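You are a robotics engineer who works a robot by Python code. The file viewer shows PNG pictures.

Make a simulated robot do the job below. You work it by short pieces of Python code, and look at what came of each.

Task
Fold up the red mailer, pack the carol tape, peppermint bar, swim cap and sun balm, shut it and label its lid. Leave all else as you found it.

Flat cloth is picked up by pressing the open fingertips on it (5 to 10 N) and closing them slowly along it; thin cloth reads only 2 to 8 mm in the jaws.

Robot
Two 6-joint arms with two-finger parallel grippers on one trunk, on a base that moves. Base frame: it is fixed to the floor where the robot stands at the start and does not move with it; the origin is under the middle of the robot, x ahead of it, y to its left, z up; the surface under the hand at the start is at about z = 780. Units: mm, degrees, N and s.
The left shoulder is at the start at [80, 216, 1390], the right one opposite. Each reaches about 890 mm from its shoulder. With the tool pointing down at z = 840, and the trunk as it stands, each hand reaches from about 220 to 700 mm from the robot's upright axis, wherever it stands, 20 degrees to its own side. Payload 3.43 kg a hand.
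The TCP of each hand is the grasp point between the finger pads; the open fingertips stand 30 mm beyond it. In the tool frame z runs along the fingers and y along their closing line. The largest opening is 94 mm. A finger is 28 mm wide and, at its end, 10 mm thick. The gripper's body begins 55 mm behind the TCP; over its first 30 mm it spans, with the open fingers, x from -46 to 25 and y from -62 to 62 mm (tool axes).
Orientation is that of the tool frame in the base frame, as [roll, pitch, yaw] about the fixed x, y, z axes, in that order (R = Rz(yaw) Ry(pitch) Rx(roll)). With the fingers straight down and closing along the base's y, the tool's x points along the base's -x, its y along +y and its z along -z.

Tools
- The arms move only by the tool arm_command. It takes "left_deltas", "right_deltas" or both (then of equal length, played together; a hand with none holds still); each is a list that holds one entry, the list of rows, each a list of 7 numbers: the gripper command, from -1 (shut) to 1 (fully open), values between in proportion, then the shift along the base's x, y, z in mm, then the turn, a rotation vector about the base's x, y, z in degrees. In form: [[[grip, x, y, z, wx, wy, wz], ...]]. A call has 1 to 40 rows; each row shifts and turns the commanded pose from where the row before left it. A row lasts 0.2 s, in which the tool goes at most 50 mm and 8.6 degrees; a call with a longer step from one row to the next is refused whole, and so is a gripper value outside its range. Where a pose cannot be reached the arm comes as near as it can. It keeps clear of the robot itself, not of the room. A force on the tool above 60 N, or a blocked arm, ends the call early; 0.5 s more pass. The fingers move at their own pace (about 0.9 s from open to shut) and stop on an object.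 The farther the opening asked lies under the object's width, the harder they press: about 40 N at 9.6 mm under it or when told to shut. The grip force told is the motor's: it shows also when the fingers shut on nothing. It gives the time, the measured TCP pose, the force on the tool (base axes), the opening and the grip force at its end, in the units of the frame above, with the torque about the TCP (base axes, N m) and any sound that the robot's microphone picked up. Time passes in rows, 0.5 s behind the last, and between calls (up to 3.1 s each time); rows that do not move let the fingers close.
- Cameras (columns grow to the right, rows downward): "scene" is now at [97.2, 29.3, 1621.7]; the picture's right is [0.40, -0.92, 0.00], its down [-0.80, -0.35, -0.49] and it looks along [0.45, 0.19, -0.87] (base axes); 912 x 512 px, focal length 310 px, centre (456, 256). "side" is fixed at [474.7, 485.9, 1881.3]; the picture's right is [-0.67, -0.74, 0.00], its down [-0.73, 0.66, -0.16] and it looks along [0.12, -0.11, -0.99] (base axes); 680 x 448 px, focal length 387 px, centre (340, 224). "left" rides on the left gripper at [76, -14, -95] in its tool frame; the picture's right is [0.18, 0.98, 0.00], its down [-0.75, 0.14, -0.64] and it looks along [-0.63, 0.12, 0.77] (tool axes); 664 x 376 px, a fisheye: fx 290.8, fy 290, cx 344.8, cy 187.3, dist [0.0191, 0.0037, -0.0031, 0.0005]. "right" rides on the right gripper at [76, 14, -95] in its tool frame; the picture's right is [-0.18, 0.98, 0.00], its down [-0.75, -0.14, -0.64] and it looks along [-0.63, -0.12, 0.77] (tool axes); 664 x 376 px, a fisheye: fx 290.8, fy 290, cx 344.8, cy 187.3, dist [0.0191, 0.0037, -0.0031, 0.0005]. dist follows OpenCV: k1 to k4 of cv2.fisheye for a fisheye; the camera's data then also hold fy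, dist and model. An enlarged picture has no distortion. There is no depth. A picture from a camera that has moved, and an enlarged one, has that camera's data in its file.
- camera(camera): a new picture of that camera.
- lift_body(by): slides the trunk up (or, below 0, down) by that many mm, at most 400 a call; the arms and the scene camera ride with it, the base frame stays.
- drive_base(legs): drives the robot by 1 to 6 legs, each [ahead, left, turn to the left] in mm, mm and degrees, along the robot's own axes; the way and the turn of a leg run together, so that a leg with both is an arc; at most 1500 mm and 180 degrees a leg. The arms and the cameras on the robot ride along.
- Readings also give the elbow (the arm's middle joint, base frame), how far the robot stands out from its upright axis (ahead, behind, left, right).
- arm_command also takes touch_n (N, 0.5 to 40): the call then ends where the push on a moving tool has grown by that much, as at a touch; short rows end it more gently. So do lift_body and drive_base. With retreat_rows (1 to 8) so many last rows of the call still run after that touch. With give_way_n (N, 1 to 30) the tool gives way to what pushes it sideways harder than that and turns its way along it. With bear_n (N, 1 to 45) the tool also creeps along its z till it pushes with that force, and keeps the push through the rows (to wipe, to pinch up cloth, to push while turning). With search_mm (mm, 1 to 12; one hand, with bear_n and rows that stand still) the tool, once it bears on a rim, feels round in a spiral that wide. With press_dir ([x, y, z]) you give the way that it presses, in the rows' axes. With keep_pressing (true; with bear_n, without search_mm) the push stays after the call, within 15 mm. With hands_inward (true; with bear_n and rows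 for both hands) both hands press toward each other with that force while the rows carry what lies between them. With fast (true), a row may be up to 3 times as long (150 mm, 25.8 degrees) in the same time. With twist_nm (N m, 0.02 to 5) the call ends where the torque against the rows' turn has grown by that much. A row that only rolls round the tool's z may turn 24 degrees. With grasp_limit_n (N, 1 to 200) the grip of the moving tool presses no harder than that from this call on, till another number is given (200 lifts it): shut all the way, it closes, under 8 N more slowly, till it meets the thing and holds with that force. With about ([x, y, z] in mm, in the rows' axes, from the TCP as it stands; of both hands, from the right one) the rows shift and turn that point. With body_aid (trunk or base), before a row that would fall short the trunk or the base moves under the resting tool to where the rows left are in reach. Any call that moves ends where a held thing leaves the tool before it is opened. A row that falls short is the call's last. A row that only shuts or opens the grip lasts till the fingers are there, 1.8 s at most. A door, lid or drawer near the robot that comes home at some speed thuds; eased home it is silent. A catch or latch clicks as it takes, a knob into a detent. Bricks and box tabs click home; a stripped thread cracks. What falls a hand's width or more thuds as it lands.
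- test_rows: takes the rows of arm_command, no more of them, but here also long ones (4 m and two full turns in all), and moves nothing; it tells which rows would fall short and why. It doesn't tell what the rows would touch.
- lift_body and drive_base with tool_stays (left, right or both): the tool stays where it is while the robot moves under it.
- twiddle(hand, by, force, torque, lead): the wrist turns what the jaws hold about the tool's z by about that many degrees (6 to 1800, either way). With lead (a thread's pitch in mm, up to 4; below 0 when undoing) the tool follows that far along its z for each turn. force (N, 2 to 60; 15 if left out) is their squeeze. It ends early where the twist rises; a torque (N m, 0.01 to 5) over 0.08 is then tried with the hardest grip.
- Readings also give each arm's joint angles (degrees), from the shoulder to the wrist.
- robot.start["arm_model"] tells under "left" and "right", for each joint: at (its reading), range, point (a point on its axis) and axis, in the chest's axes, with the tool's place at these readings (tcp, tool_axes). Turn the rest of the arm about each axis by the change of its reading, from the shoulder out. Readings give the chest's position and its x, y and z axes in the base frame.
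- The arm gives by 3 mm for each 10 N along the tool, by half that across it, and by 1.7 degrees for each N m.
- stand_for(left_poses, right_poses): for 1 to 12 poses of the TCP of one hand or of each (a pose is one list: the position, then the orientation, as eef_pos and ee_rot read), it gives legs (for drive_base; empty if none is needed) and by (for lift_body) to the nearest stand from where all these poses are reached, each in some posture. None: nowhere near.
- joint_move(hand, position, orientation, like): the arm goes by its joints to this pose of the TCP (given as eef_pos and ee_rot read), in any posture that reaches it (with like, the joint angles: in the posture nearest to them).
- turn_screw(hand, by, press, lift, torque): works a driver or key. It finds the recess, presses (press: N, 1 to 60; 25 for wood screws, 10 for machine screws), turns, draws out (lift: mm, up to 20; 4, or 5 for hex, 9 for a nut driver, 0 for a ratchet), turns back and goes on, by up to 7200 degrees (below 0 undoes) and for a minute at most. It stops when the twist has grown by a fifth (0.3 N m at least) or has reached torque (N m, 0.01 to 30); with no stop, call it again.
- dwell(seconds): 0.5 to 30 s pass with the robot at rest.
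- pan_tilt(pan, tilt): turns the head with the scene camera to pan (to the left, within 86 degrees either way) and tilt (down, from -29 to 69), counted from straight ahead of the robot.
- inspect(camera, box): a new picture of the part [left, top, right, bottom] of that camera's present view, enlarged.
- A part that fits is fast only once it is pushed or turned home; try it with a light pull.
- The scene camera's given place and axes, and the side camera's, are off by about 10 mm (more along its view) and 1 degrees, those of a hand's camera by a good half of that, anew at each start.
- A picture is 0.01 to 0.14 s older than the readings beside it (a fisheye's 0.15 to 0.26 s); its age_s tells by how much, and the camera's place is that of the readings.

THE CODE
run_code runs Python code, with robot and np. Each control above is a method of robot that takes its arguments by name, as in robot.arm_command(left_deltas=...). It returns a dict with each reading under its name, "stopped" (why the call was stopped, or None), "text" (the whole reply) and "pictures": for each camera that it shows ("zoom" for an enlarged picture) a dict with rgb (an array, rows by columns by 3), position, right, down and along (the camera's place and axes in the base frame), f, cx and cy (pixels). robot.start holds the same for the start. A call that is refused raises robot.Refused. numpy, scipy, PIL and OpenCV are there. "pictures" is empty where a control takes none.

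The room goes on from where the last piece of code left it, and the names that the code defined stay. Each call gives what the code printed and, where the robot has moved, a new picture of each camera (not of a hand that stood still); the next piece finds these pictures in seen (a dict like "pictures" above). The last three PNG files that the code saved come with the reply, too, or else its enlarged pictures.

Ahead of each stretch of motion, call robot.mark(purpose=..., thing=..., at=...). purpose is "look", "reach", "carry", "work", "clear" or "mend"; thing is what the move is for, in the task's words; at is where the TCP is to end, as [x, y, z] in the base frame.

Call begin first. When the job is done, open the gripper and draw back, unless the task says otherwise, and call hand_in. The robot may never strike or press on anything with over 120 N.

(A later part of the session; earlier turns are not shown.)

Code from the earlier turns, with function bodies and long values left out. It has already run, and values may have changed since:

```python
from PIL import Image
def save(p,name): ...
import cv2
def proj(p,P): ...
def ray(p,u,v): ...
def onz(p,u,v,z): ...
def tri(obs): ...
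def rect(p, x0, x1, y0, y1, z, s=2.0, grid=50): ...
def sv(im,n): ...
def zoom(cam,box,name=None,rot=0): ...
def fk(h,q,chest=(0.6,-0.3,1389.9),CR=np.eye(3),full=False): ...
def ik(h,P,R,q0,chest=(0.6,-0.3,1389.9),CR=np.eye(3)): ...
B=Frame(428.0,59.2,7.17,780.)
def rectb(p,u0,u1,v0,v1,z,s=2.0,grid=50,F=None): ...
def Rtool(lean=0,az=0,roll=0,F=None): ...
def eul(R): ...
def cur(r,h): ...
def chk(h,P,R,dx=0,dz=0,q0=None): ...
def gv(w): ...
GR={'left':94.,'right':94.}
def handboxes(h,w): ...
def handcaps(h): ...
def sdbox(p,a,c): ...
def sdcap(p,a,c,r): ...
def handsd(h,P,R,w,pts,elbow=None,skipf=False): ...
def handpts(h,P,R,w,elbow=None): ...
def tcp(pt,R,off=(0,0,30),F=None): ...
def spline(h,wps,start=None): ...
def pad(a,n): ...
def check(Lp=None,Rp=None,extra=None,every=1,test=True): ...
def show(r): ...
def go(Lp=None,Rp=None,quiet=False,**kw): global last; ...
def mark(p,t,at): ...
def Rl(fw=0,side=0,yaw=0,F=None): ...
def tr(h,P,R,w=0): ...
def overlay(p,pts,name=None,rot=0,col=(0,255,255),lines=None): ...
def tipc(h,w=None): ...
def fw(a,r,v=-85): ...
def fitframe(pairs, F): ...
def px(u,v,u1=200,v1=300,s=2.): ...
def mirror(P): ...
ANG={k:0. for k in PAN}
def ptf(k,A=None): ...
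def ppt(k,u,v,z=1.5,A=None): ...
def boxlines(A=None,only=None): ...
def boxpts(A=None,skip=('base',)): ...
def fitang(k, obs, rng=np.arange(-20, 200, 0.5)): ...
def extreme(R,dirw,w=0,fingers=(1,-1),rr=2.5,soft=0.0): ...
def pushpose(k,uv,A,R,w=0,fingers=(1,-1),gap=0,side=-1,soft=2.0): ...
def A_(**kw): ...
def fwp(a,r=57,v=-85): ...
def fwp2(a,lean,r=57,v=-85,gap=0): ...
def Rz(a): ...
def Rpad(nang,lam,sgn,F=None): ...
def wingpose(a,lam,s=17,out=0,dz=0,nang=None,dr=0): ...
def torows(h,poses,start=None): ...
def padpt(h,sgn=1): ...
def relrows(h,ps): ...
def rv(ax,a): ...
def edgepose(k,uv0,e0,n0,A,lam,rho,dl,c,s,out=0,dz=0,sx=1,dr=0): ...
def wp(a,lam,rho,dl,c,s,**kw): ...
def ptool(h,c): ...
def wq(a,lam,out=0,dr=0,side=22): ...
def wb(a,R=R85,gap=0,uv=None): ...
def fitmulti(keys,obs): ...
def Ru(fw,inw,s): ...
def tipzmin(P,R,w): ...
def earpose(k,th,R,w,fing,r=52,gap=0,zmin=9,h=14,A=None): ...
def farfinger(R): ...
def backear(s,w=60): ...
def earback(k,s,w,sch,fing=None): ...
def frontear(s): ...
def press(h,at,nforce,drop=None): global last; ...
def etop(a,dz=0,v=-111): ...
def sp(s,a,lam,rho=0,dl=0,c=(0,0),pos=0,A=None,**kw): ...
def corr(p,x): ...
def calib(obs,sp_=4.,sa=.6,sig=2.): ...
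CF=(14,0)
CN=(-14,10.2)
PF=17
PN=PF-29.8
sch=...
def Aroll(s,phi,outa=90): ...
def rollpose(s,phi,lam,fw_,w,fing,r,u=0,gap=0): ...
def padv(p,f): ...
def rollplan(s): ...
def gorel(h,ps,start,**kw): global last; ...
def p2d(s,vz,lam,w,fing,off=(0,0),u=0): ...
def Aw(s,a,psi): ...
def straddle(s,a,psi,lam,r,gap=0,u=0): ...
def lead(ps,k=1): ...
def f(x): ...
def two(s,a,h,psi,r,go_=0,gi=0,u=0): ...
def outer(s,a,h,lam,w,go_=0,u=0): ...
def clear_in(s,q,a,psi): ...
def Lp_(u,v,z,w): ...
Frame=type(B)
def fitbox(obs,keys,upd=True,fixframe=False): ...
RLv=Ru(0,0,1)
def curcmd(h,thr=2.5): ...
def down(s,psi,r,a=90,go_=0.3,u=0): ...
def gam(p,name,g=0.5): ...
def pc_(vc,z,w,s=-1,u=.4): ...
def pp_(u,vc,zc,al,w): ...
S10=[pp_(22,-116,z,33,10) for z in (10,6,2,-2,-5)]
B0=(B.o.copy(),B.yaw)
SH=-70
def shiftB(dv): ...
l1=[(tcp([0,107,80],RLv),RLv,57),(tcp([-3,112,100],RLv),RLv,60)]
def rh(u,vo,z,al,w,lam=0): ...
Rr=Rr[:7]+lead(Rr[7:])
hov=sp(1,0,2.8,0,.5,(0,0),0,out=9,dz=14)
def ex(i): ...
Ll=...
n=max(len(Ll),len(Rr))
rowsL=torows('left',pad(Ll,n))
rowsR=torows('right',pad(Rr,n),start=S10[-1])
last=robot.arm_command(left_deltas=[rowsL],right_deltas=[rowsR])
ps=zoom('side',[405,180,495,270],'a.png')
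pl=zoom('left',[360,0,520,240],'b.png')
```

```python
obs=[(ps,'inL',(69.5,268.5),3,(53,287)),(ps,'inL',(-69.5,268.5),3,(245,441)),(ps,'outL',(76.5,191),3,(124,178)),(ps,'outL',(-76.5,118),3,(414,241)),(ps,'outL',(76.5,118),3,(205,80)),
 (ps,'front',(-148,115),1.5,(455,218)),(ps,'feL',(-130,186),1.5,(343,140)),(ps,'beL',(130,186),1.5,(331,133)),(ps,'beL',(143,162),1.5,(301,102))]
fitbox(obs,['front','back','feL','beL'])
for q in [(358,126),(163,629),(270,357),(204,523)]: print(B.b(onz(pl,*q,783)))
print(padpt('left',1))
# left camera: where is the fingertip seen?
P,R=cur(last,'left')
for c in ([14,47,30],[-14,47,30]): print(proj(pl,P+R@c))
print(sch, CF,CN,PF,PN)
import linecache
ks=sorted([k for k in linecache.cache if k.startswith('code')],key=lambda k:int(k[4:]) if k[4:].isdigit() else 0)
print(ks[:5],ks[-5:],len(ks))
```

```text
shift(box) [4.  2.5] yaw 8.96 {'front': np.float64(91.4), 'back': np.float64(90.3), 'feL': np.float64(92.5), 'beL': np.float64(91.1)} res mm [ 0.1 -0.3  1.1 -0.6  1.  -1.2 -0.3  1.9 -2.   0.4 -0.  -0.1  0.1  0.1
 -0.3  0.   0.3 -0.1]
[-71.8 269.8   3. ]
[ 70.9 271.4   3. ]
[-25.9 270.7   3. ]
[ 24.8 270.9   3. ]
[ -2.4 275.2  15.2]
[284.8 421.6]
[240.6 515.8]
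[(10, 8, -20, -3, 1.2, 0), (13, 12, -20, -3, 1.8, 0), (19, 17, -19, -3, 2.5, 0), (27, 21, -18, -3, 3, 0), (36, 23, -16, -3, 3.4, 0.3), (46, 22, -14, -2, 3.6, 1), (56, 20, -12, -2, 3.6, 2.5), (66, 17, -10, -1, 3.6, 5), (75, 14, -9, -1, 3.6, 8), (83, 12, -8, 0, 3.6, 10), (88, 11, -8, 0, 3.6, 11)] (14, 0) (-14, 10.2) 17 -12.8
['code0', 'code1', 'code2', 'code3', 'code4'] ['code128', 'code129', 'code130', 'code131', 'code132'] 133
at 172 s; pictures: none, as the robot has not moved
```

```python
def tq(h): return np.array(last[h+'_mean force'])@B.R
ps_=[sp(1,0,2.8,0,.5,CF,PF-3,out=o,dz=z) for o,z in ((3.5,6),(2.7,1),(2.7,-2))]
mark('reach','red mailer: left wall edge',ps_[-1][0])
go(ps_+[ps_[-1]]*2,None,quiet=True); F=tq('left'); print('down',F,ptool('left',(-14,47,30)),ptool('left',(14,47,30)))
vin=B.R@[0,-1.,0]
if 1.5<F[2]<9:
    last=robot.arm_command(left_deltas=[[[1]+list(vin*3.6)+[0,0,0]]*2+[[1,0,0,0,0,0,0]]*3])
    print('pressed',tq('left'),ptool('left',(-14,47,30)),ptool('left',(14,47,30)),last['left_wrist_torque'],last['right_ft_force'])
z=zoom('left',[380,90,500,210],'a.png')
```

```text
down [ 0.9 -0.9  6.5] [ 16.3 270.7   0.2] [-11.7 271.    0.1]
pressed [-0.1 10.   4. ] [ 13.9 265.6   0.5] [-14.1 265.7   0.4] [0.47, 0.06, 0.06] [-3.5, -7.3, 24.1]
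at 174 s; pictures: scene, left, side, a.png
```

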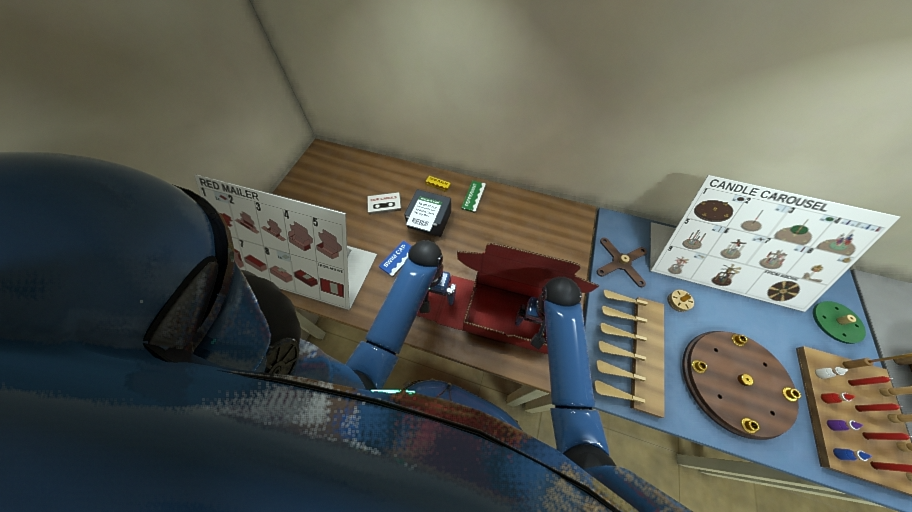

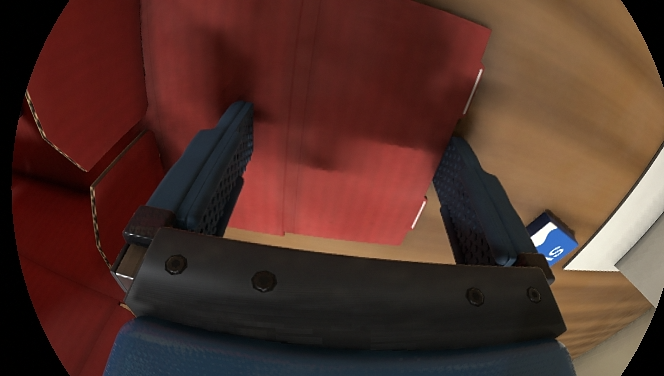

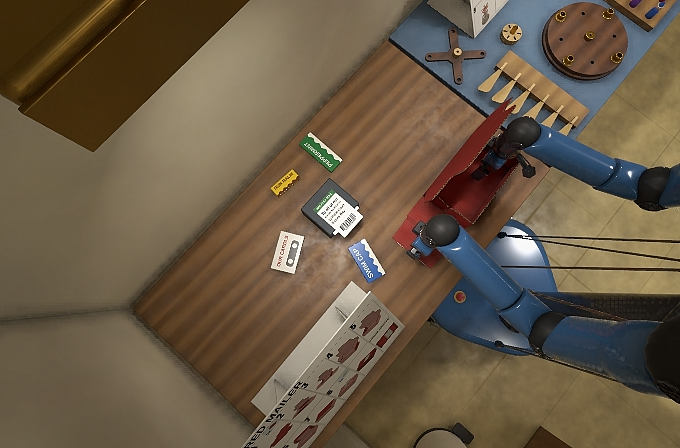

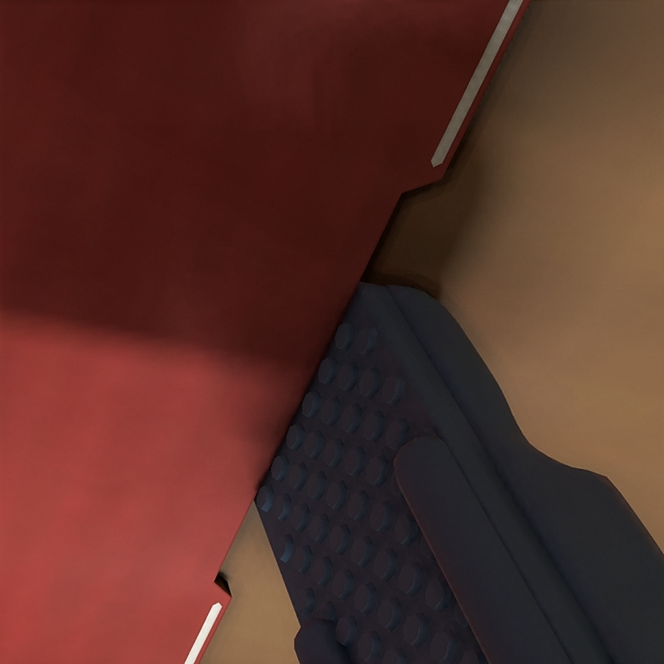

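```python
mark('work','red mailer: left side wall',sp(1,2.5,3,0,.5,CF,PF-3,out=-2.5)[0])
last=robot.arm_command(left_deltas=[[[1]+list(vin*.3+[0,0,2.7])+[0,0,0]]*3+[[1,0,0,0,0,0,0]]*2])
print('lifted',tq('left'),ptool('left',(-14,47,30)),ptool('left',(14,47,30)),last['left_wrist_torque'])
z=zoom('left',[380,90,500,210],'a.png')
```

```text
lifted [0.9 9.9 0.2] [ 13.  266.5   5.7] [-15.  266.6   5.6] [0.35, 0.0, 0.02]
at 175 s; pictures: scene, left, side, a.png
```

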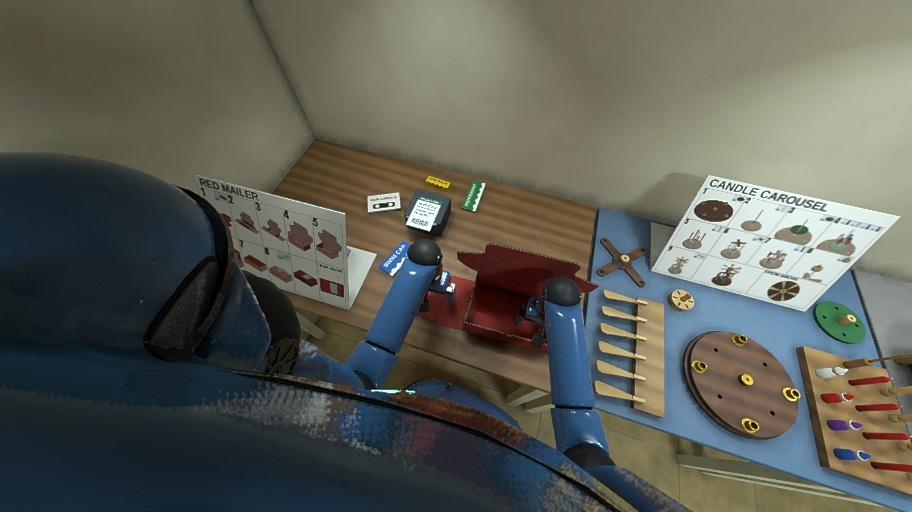

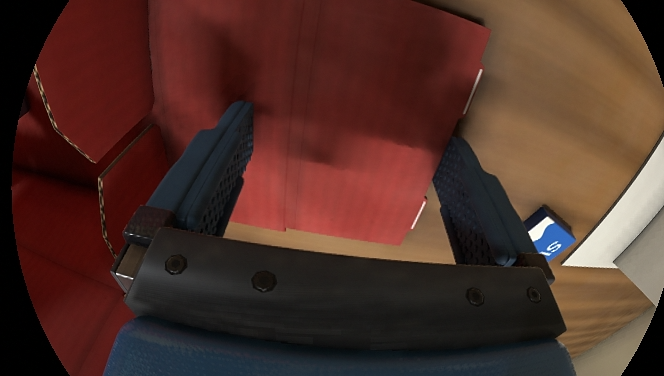

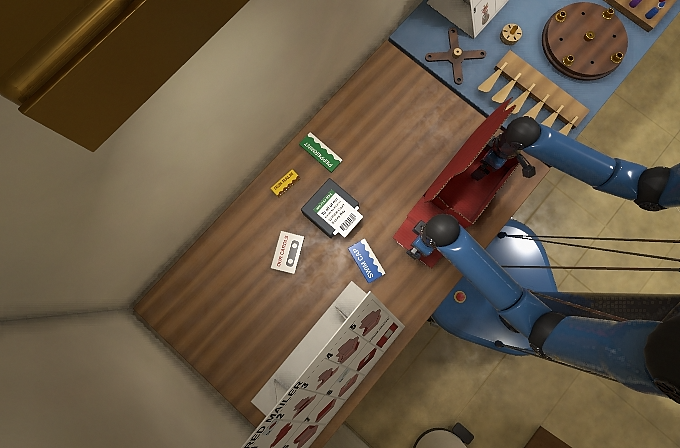

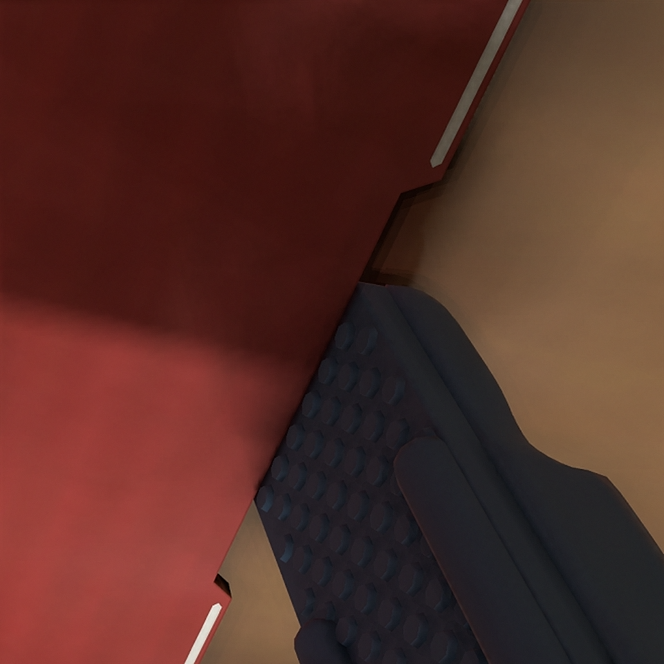

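```python
ANG.update(front=90,back=90)
PFl,PNl=PF-3,PN-3
rock=[sp(1,a,l,r_,d,CF,PFl,out=o) for a,l,r_,d,o in ((1.9,2.8,0,.5,0),(3.5,3.2,0,2,.2),(5.5,4,-4,2.5,.4),(7.5,5,-9,2.5,.5),(9.2,6,-15,2.5,.5),(10,6.5,-20,2.5,.5))]
flip=[sp(1,10,7,-20,0,CF,PFl,out=.8)]+[sp(1,a,l,r_,d,CN,PNl,out=o,dr=dr) for a,l,r_,d,o,dr in sch[:-1]]
LA=rock+flip; angs=[1.9,3.5,5.5,7.5,9.2,10,10]+[x[0] for x in sch[:-1]]
rowsLA=relrows('left',LA)
Pc,Rc=curcmd('left'); off=Pc-LA[0][0]; print('offset',off@B.R)
LAo=[(p[0]+off,p[1],94) for p in LA]
check(LAo[1:],None,extra=lambda i:{k:v for k,v in boxpts(A_(outL=angs[i+1])).items() if k not in ('inR','outR','stripR')},test=False)
print(robot.test_rows(left_deltas=[rowsLA])['text'],padv(LAo[-1],1))
def onin(s,a,psi,r,lam,w,fw=0,gap=0,u=0):
    n_='L' if s==1 else 'R'; X=ppt('in'+n_,u,s*(198+r),-1.2-gap,Aw(s,a,psi)); R=Rl(fw,-s*lam,0)
    return (B.w(X)-R@[0,s*(w/2+1.2),28.8],R,w)
PRE=[onin(1,a,psi,51,l,94,f_,u=-3) for a,psi,l,f_ in [(84,99,11,6),(84,116,10,4),(83,132,8,2),(81,147,5,0),(79,161,1,0),(77,173,-2,0),(75,182,-4,0)]]
RET=[onin(1,a,psi,51,l,94,u=-3) for a,psi,l in [(70,163,0),(62,141,6),(53,119,13),(44,98,20)]]+[p2d(1,vz_,l,94,1,u=-2) for vz_,l in [((187,102),27),((199,85),33),((203,63),39),((201,42),44),((195,27),47)]]
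for q in PRE+RET: print(padv(q,1).round(1),padv(q,-1).round(1))
check(LAo[1:]+PRE+RET,None,extra={k:v for k,v in boxpts().items() if k in ('front','back','lid','flap','wingL','feL','beL')})
```

```text
offset [-1.1 -6.2 -0.2]
left n 16 ikerr 0.0 qmin [ -16.2  -21.7    0.   105.2    3.2 -106.6    2.7] qmax [ 14.1  -5.9   0.  128.   22.4 -73.5  29. ] dq 7.2 step 26.9 6.1
   {'table': (8, 0), 'lid': (34, 15), 'flap': (22, 15), 'wingL': (34, 0), 'outL': (10, 0), 'stripL': (23, 0), 'inL': (-5, 2)}
   hands apart 52 at 15
every row is in reach [ -1.6 132.3 131.8]
[ -2.9 118.7 130.9] [ -4.8  26.5 148.8]
[ -2.9 103.1 127. ] [ -4.1  10.5 143.3]
[ -3.   91.3 119.3] [ -3.4  -1.8 132.4]
[ -3.   84.  108.9] [ -3.   -9.7 117.1]
[-3.  79.9 97.2] [ -3.  -14.1  98.8]
[-3. 79. 86.] [ -3.  -15.   82.7]
[-3.  80.4 77.1] [ -3.  -13.4  70.6]
[-3.  90.7 92.7] [-3.  -3.3 92.7]
[ -3.  111.6 105.9] [ -3.   18.1 115.8]
[ -3.  138.6 111.8] [ -3.   47.  132.9]
[ -3.  166.8 109. ] [ -3.   78.5 141.1]
[ -2. 187. 102.] [ -2.  103.2 144.7]
[ -2. 199.  85.] [ -2.  120.2 136.2]
[ -2. 203.  63.] [ -2.  129.9 122.2]
[ -2. 201.  42.] [ -2.  133.4 107.3]
[ -2. 195.  27.] [ -2.  130.9  95.7]
left n 32 ikerr 0.0 qmin [ -30.2  -21.7    0.    99.5   -3.2 -111.3   -8. ] qmax [ 23.    5.2   0.  128.   46.4 -73.5  38.2] dq 10.1 step 33.4 7.0
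   {'table': (8, 0), 'lid': (13, 25), 'flap': (6, 25), 'feL': (26, 22), 'beL': (29, 22), 'wingL': (14, 25)}
   hands apart -7 at 20
    left hand would fall short: row 22 (row 22: the arm would meet the other arm; short by 5.0 mm and 1.0 degrees; another posture of the arm reaches the last pose; with body_aid the robot looks for a place from which the rows are in reach)
at 175 s; pictures: scene, side
```

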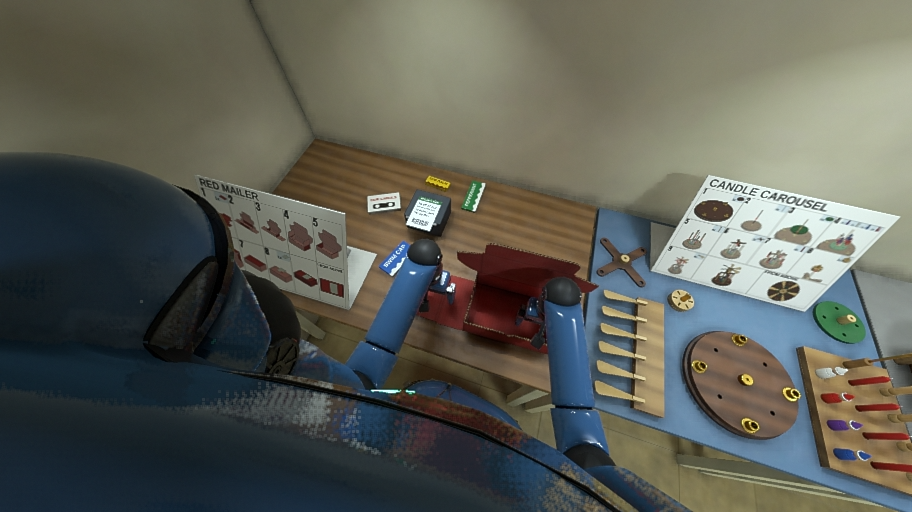

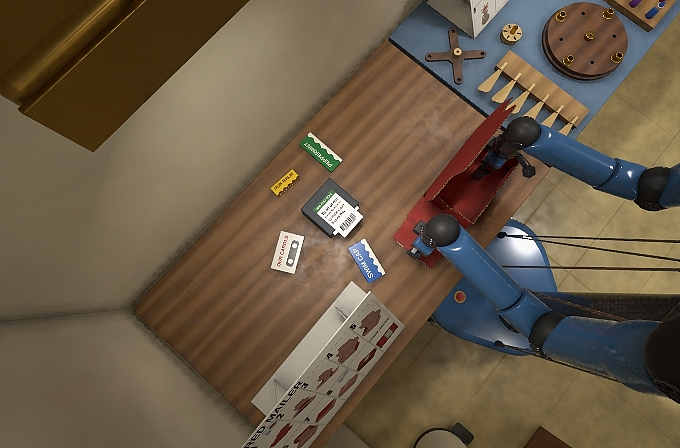

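```python
mark('work','red mailer: left side wall',LAo[-1][0])
last=robot.arm_command(left_deltas=[rowsLA]); show(last); print(padpt('left',1))
Za=zoom('side',[420,150,520,250]); overlay(Za,[],'a.png',lines=boxlines(A_(outL=85),['outL','inL']))
pl=robot.camera(camera='left')['pictures']['left']
im=overlay(pl,[],None,lines=boxlines(A_(outL=85),['outL','inL'])); Image.fromarray(im).resize((1328,752),Image.BICUBIC).save('c.png')
```

```text
left tcp [432.4 110.9 956.2] tip(box) [  2.1 103.6 146.8] rot [-173.     8.5 -169.2] F(box) [ 0.2  0.9 -1.2] w 94.1 gf 0.0
right tcp [461.8 -84.8 813.9] tip(box) [ -3.7 -89.9   3.9] rot [ 178.4    0.2 -171. ] F(box) [-1.4 -0.2  1.6] w 93.8 gf 0.1
stopped: stopped in row 16 (left hand): the force on the tool passed its limit at 63 N (the readings are from after the stop); the commanded pose is now the measured one | t 178.7 | chest [39.1, -2.2, 1389.0] | left joints allow a turn about the tool's z of: [200.0, -140.0] stops so far: 2, the hardest at 76 N stopped in row 16 (left hand): the force on the tool passed its limit at 63 N (the readings are from after the stop); the commanded pose is now the measured one
[  1.5 150.3 141.1]
at 179 s; hardest force stop 63 N; pictures: scene, right, left, side, a.png, c.png
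```

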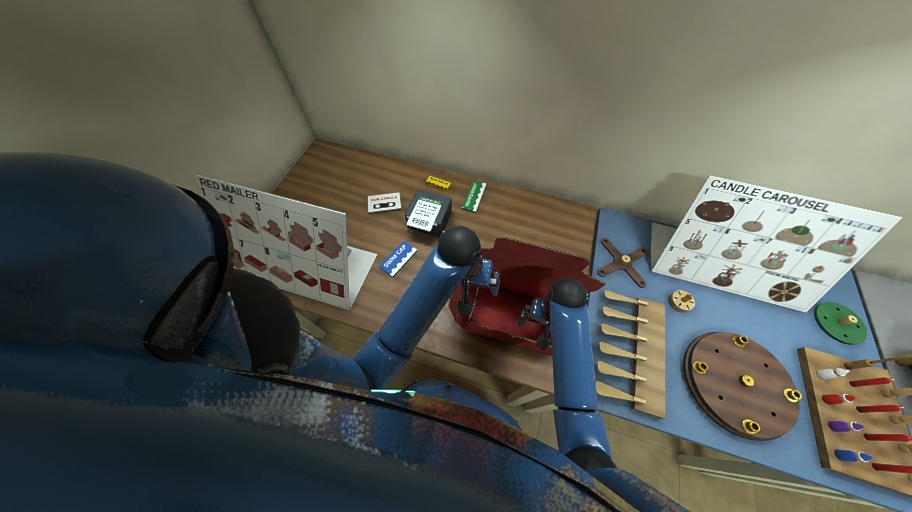

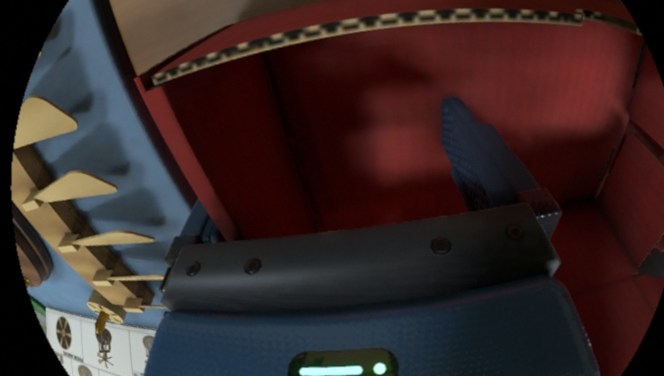

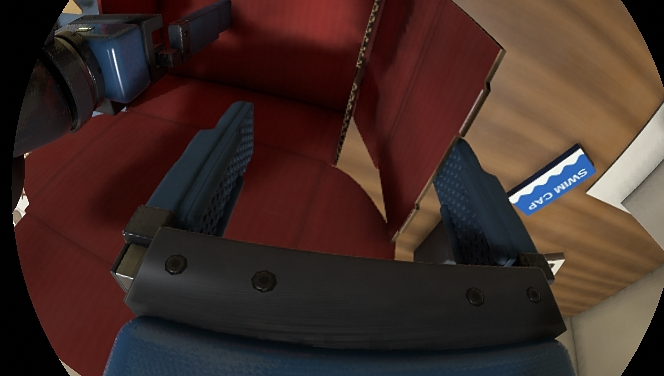

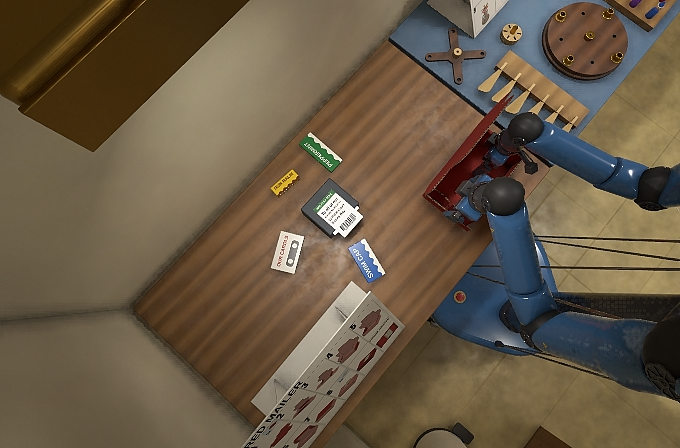

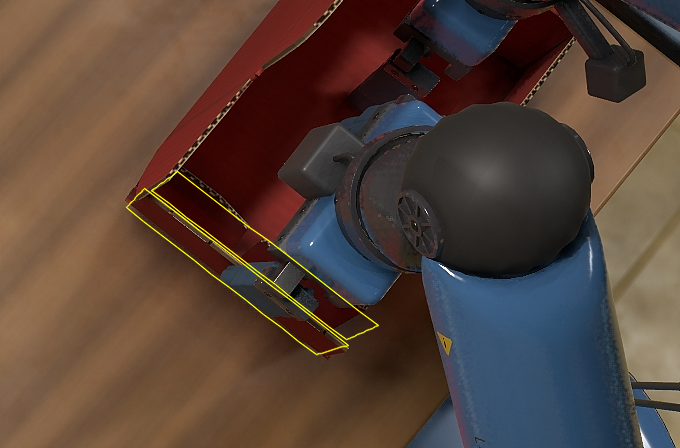

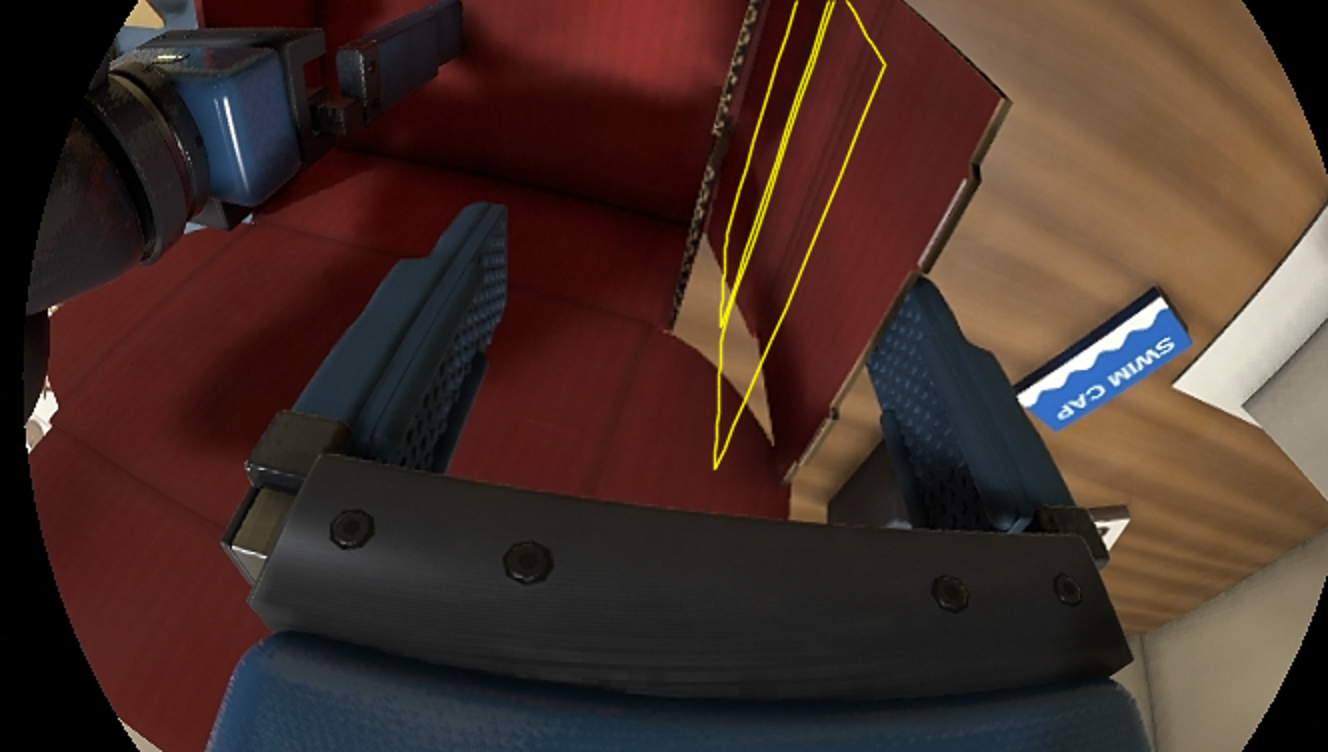

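```python
Za=zoom('side',[425,170,485,240],'a.png'); pl=zoom('left',[380,60,520,260],'c.png'); pc=zoom('scene',[440,270,560,360],'b.png')
print(last['left_ft_force'],last['left_wrist_torque'])
```

```text
[0.1, 0.9, -1.2] [-0.03, 0.02, 0.01]
at 179 s; pictures: a.png, c.png, b.png
```

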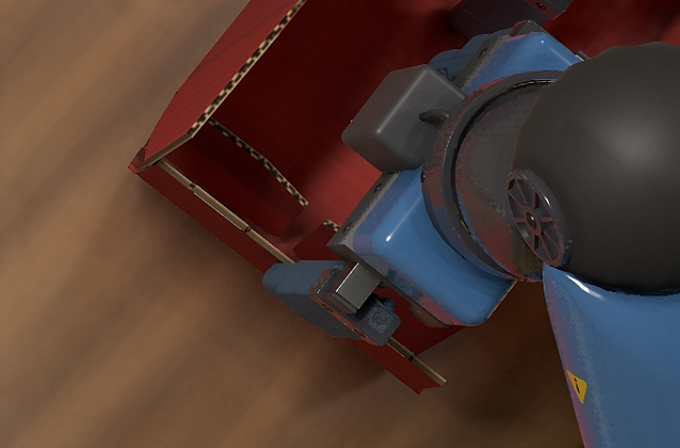

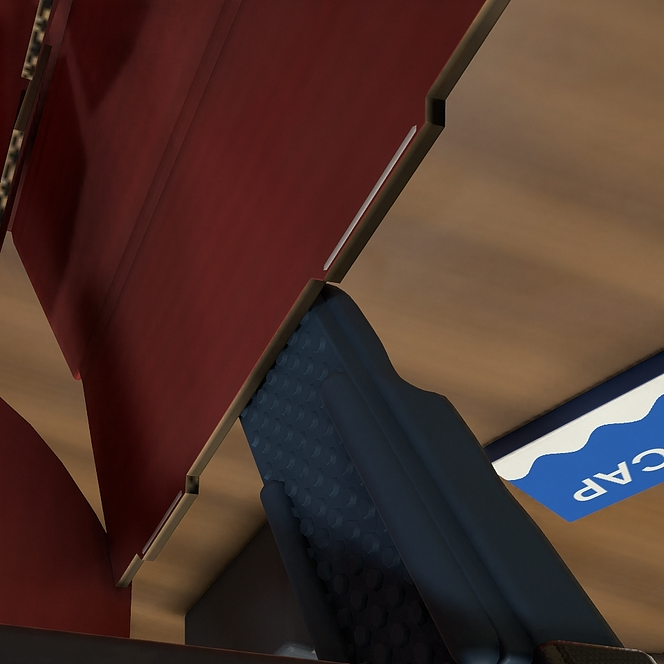

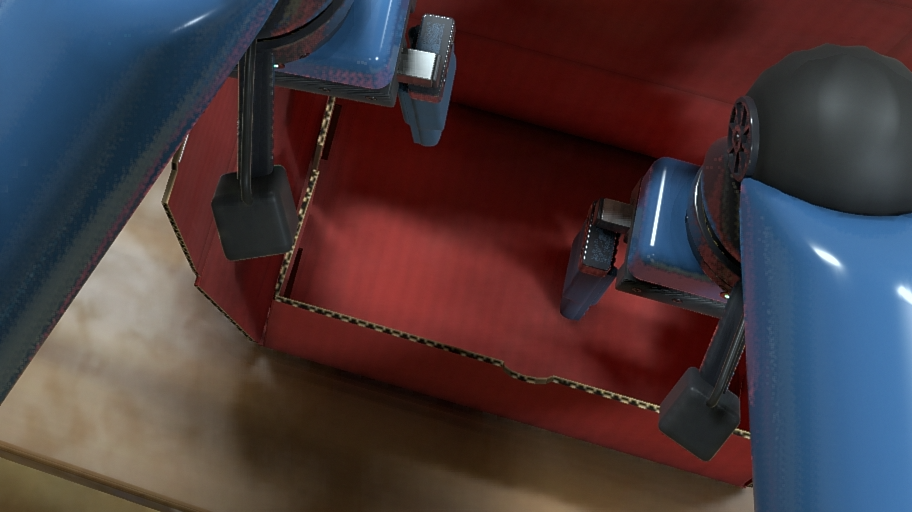

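```python
Zb=zoom('side',[465,130,535,200],'b.png')
obs=[(Za,'outL',(76.5,191),0,(128,168)),(Za,'outL',(-76.5,191),0,(419,393)),(Za,'inL',(69.5,268.5),1.5,(161,161)),(Za,'inL',(-69.5,268.5),1.5,(443,383)),(Za,'beL',(130,186),1.5,(305,204)),(Za,'feL',(-130,186),1.5,(326,222)),(Za,'beL',(143,162),1.5,(268,166))]
ANG.update(outL=66,stripL=10,inL=10,feL=92,beL=91)
fitbox(obs,['outL','inL'])
Rk,t=ptf('inL')
for c in ((14,47,30),(-14,47,30)): print(ptool('left',c),Rk.T@(ptool('left',c)-t))
print(padpt('right',1),padpt('right',-1))
im=overlay(pl,[],'c.png',lines=boxlines(ANG,['outL','inL']))
overlay(Zb,[],'b.png',lines=boxlines(ANG,['front','stripR','back']))
```

```text
shift(box) [  2.7 -12.5] yaw 9.03 {'outL': np.float64(63.8), 'inL': np.float64(4.6)} res mm [-0.6 -0.3 -1.3 -1.4 -1.2  0.4 -0.1 -1.4  1.5  2.4  0.6 -0.7  1.3  1.2]
[-14.8 162.4 139. ] [-14.8 264.    4.7]
[ 12.8 163.2 143.2] [ 12.8 268.2   4.7]
[ -6.5 -30.5   5.2] [  -6.5 -124.3    2.6]
at 179 s; pictures: c.png, b.png
```

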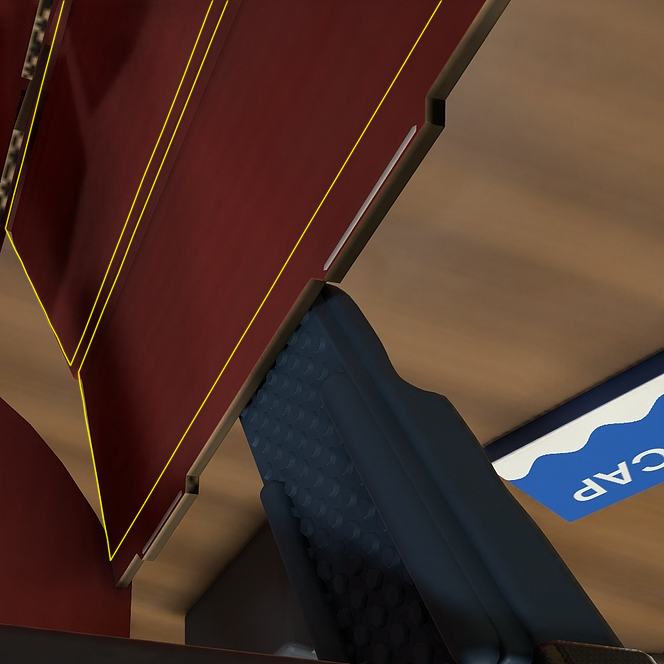

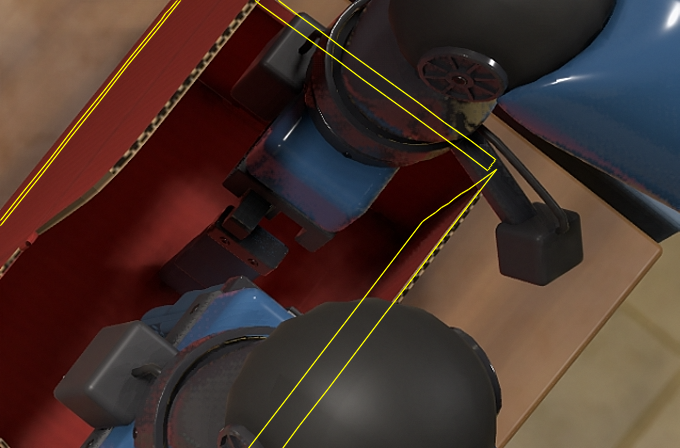

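```python
pl0=zoom('left',[360,0,520,240]); pl=zoom('left',[415,115,495,195])
im=(255*(pl['rgb']/255.)**.5).astype(np.uint8)
for q in [(305,421),(257,517)]:
    X=pl0['position']+140*ray(pl0,*q); c=proj(pl,X); cv2.drawMarker(im,(int(c[0]),int(c[1])),(0,255,255),cv2.MARKER_CROSS,15,1); print(c)
Image.fromarray(im).save('c.png')
Za=zoom('side',[445,205,470,230]); gam(Za,'a.png',.6)
```

```text
[283.4 211.2]
[127.5 522.9]
at 179 s; pictures: c.png, a.png
```

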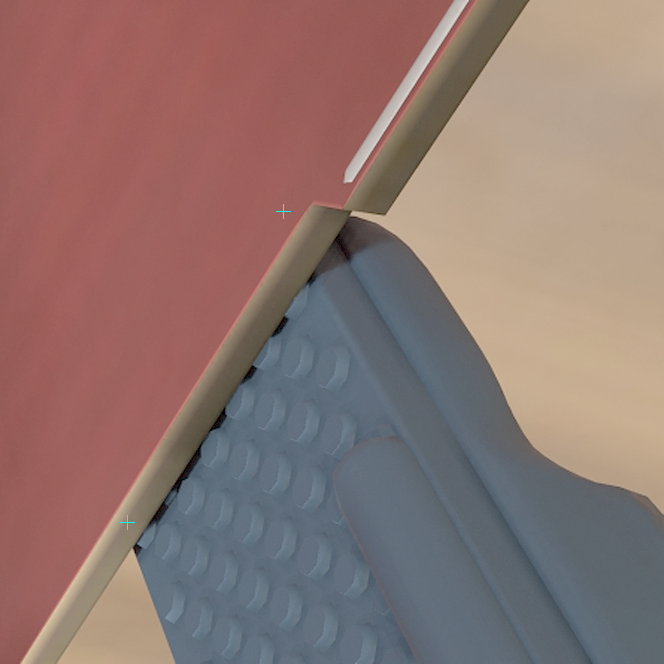

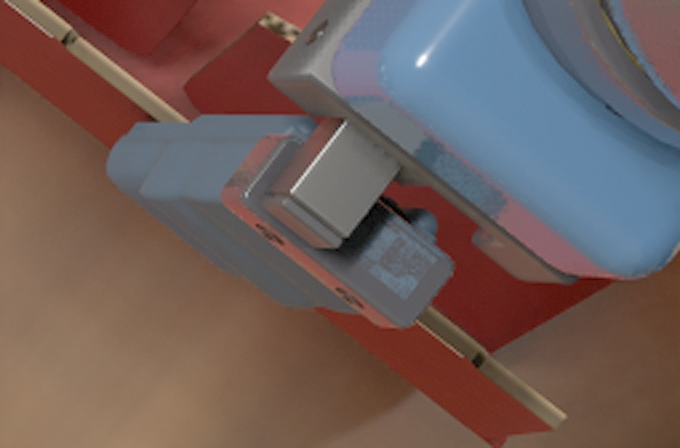

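```python
mark('work','red mailer: hold it down',cur(last,'right')[0])
press('right',[0,0,3],20,drop=0)
def onin2(a,psi,r,lam,w,fw,u=-14.8):
    X=ppt('inL',u,198+r,-1.2,Aw(1,a,psi)); R=Rl(fw,-lam,0)
    return (B.w(X)-R@[13,w/2+1.2,28.8],R,w)
print(ptool('left',(13,48.2,28.8)),ppt('inL',-14,198+64,-1.2,Aw(1,64,82)))
PRE=[onin2(a,psi,64,l,w,8) for a,psi,l,w in [(64,96,7,94),(64,112,7,88),(63,128,7,82),(62,143,7,76),(61,157,6,70),(60,167,6,70)]]
RET=[onin2(a,psi,64,l,w,f_) for a,psi,l,w,f_ in [(57,149,9,76,8),(51,128,14,84,7),(44,108,19,92,6),(37,92,24,94,5)]]+[p2d(1,vz_,l,94,1,u=-4) for vz_,l in [((198,103),29),((207,84),34),((209,62),39),((206,42),43),((199,26),47)]]
for q in PRE+RET: print(padv(q,1).round(1),padv(q,-1).round(1))
check(PRE+RET,None,extra={k:v for k,v in boxpts().items() if k in ('front','back','lid','flap','wingL','feL','beL')})
```

```text
left tcp [428.7 114.8 957.8] tip(box) [ -3.4 120.  148.4] rot [-171.9    8.6 -169. ] F(box) [-0.   0.5 -0.3] w 94.1 gf 0.0
right tcp [459.9 -83.  812. ] tip(box) [ -8.  -75.4   2. ] rot [ 178.6    0.3 -171. ] F(box) [-2.6 -4.8 19.7] w 93.5 gf 0.0
stopped: None | t 180.2 | chest [32.7, 1.3, 1390.0] | right joints allow a turn about the tool's z of: [160.0, -180.0] stops so far: 2, the hardest at 76 N
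[-17.  167.5 140.9] [-14.  163.6 136.8]
[ -1.8 145.9 138.7] [ -3.4  52.6 150.1]
[ -1.8 127.4 135.2] [ -3.3  40.1 145.9]
[ -1.8 111.9 126.4] [ -3.2  30.5 136.3]
[ -1.8  99.9 114.2] [ -3.1  24.5 123.4]
[ -1.8  91.9 100.2] [ -2.8  22.3 107.5]
[-1.8 88.6 88.9] [-2.8 19.  96.2]
[ -1.8 101.3 105.6] [ -3.4  26.3 117.4]
[ -1.8 125.3 118. ] [ -4.3  43.8 138.2]
[ -1.8 153.5 121.3] [ -4.9  66.5 151.1]
[ -1.8 178.2 116.3] [ -5.1  92.3 154.4]
[ -4. 198. 103.] [ -4.  115.8 148.6]
[ -4. 207.  84.] [ -4.  129.1 136.6]
[ -4. 209.  62.] [ -4.  135.9 121.2]
[ -4. 206.  42.] [ -4.  137.3 106.1]
[ -4. 199.  26.] [ -4.  134.9  94.7]
left n 15 ikerr 0.0 qmin [ -27.1   -8.7    0.    99.7    0.2 -110.1   -6.8] qmax [  21.1   -2.1    0.   124.1   46.6 -100.2   35.7] dq 8.8 step 28.9 7.1
   {'table': (19, 14), 'lid': (26, 7), 'flap': (23, 0), 'feL': (26, 5), 'beL': (30, 5), 'wingL': (27, 6)}
   hands apart 22 at 5
    every row is in reach
at 180 s; pictures: scene, right, side
```

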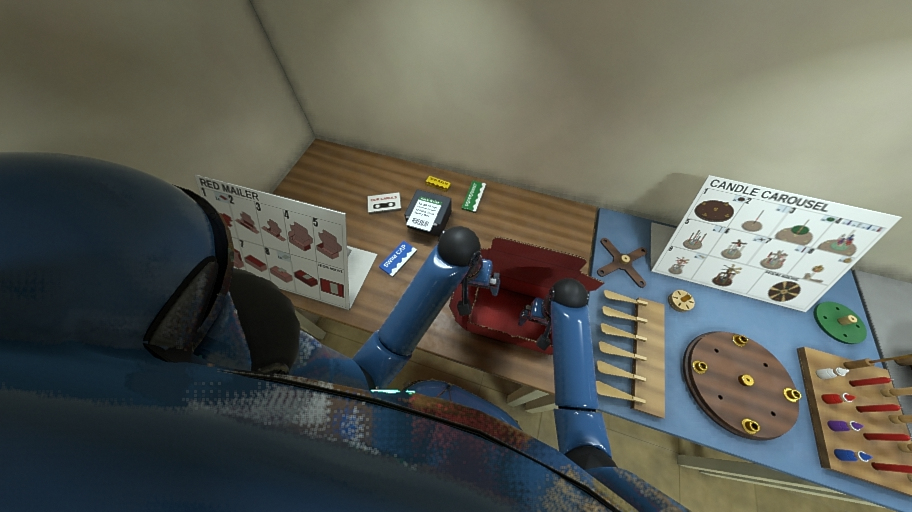

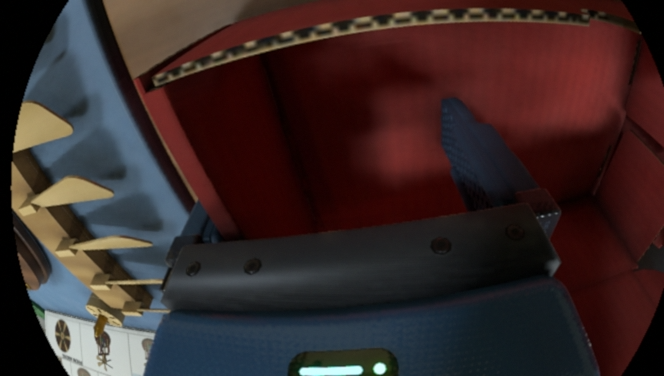

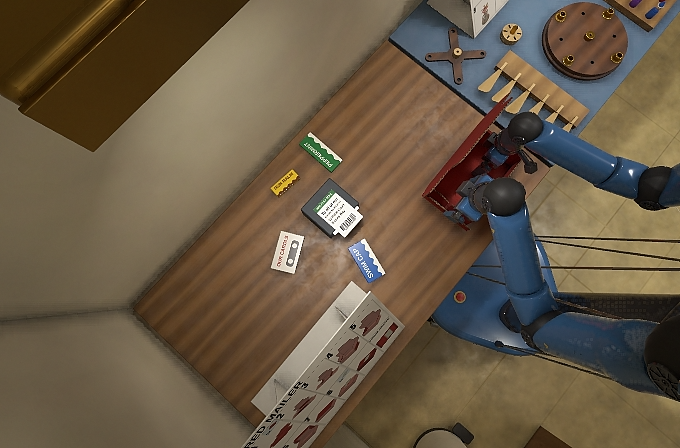

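```python
mark('work','red mailer: pre-fold the left inner wall',PRE[-1][0])
go(lead(PRE),None)
pl=robot.camera(camera='left')['pictures']['left']
im=overlay(pl,[],None,lines=boxlines(Aw(1,60,167),['outL','inL'])); Image.fromarray(im).resize((1328,752),Image.BICUBIC).save('c.png')
Za=zoom('side',[420,150,520,250]); overlay(Za,[],'a.png',lines=boxlines(Aw(1,60,167),['outL','inL']))
```

```text
left tcp [440.5  46.  903.6] tip(box) [-3.1 51.2 94. ] rot [-174.1    7.7 -171. ] F(box) [-0.2  0.2  4.1] w 69.7 gf 0.0
right tcp [459.9 -82.9 812. ] tip(box) [ -7.9 -75.3   2. ] rot [ 178.5    0.4 -171. ] F(box) [-2.6 -4.4 19.9] w 93.5 gf 0.0
stopped: None | t 181.8 | chest [32.4, 1.0, 1389.9] | left joints allow a turn about the tool's z of: [200.0, -130.0] stops so far: 2, the hardest at 76 N
at 182 s; pictures: scene, left, side, c.png, a.png
```

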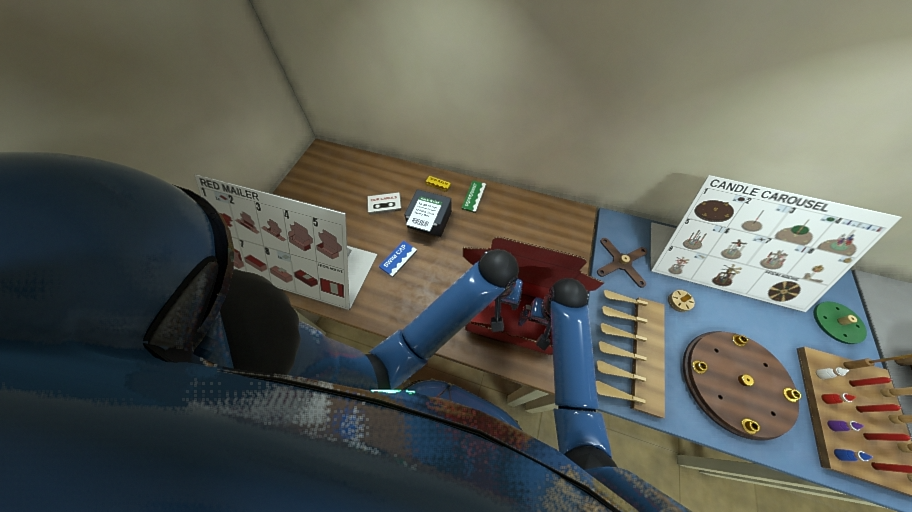

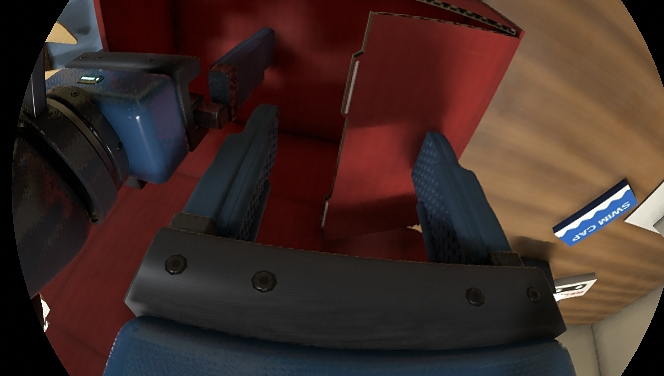

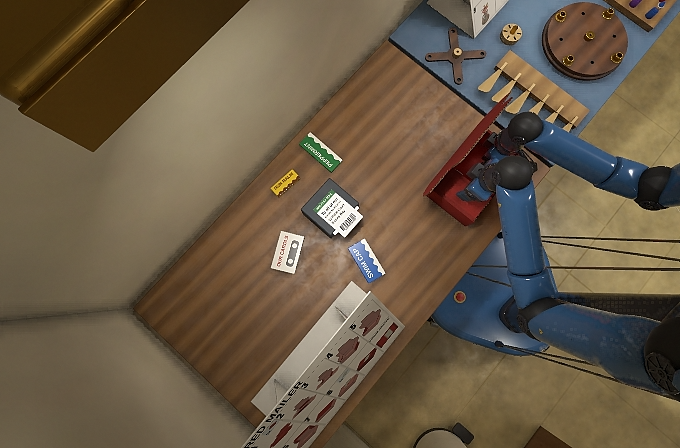

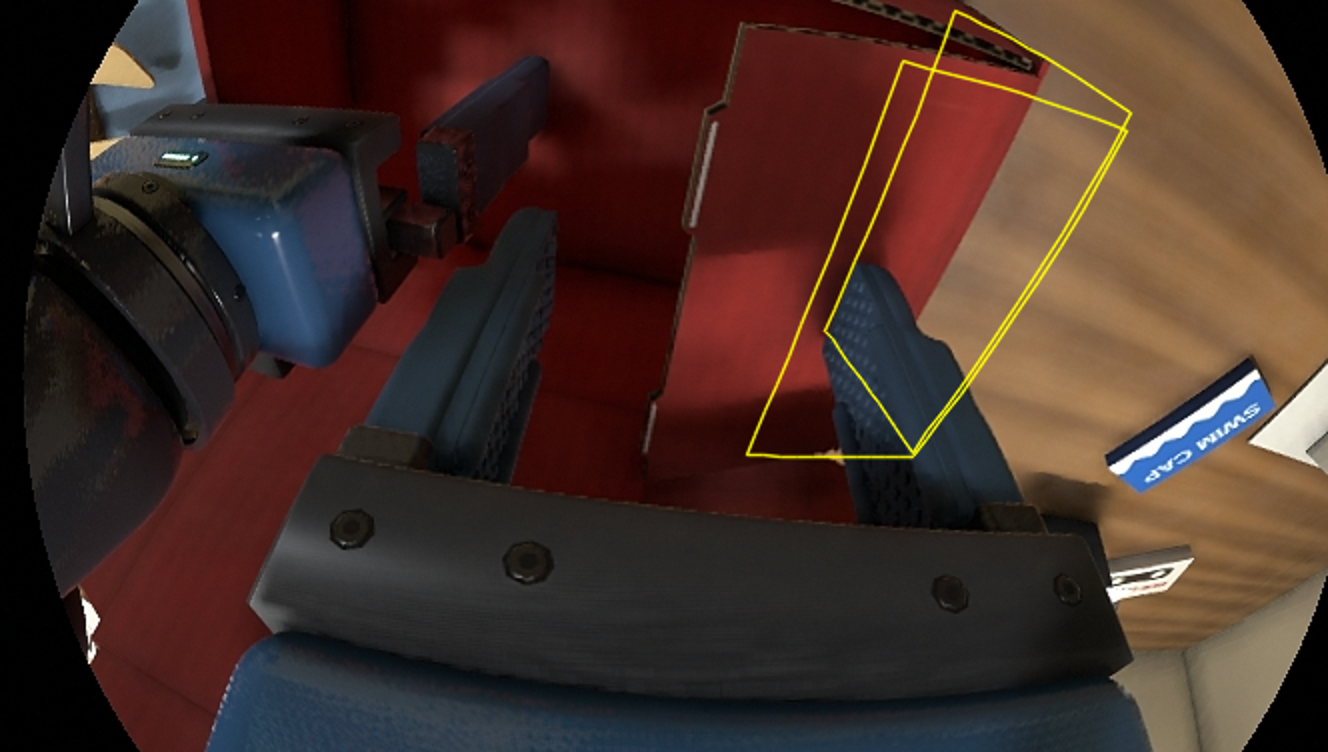

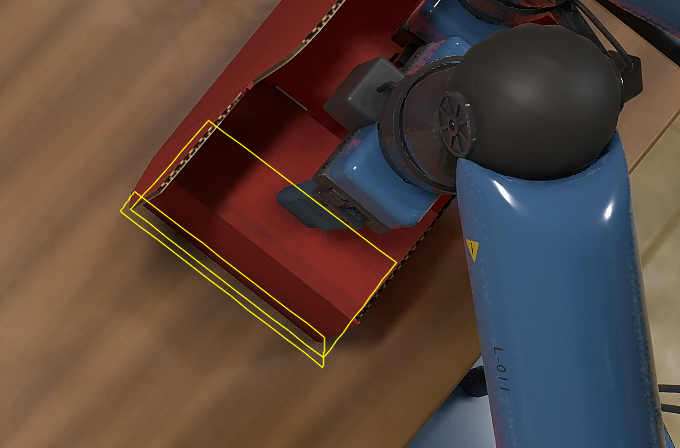

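```python
Za=zoom('side',[435,165,495,235],'a.png'); pl=zoom('left',[300,0,540,240],'c.png')
P,R=cur(last,'left'); print(ptool('left',(14,34.85,30)),ptool('left',(-14,34.85,30)))
for c in ([14,34.85,30],[-14,34.85,30],[14,-34.85,30]): print(proj(pl,P+R@c))
```

```text
[-16.5  85.9  88.6] [11.3 85.9 92.4]
[262.5 420.8]
[225.6 513.2]
[-36.3 369.5]
at 182 s; pictures: a.png, c.png
```

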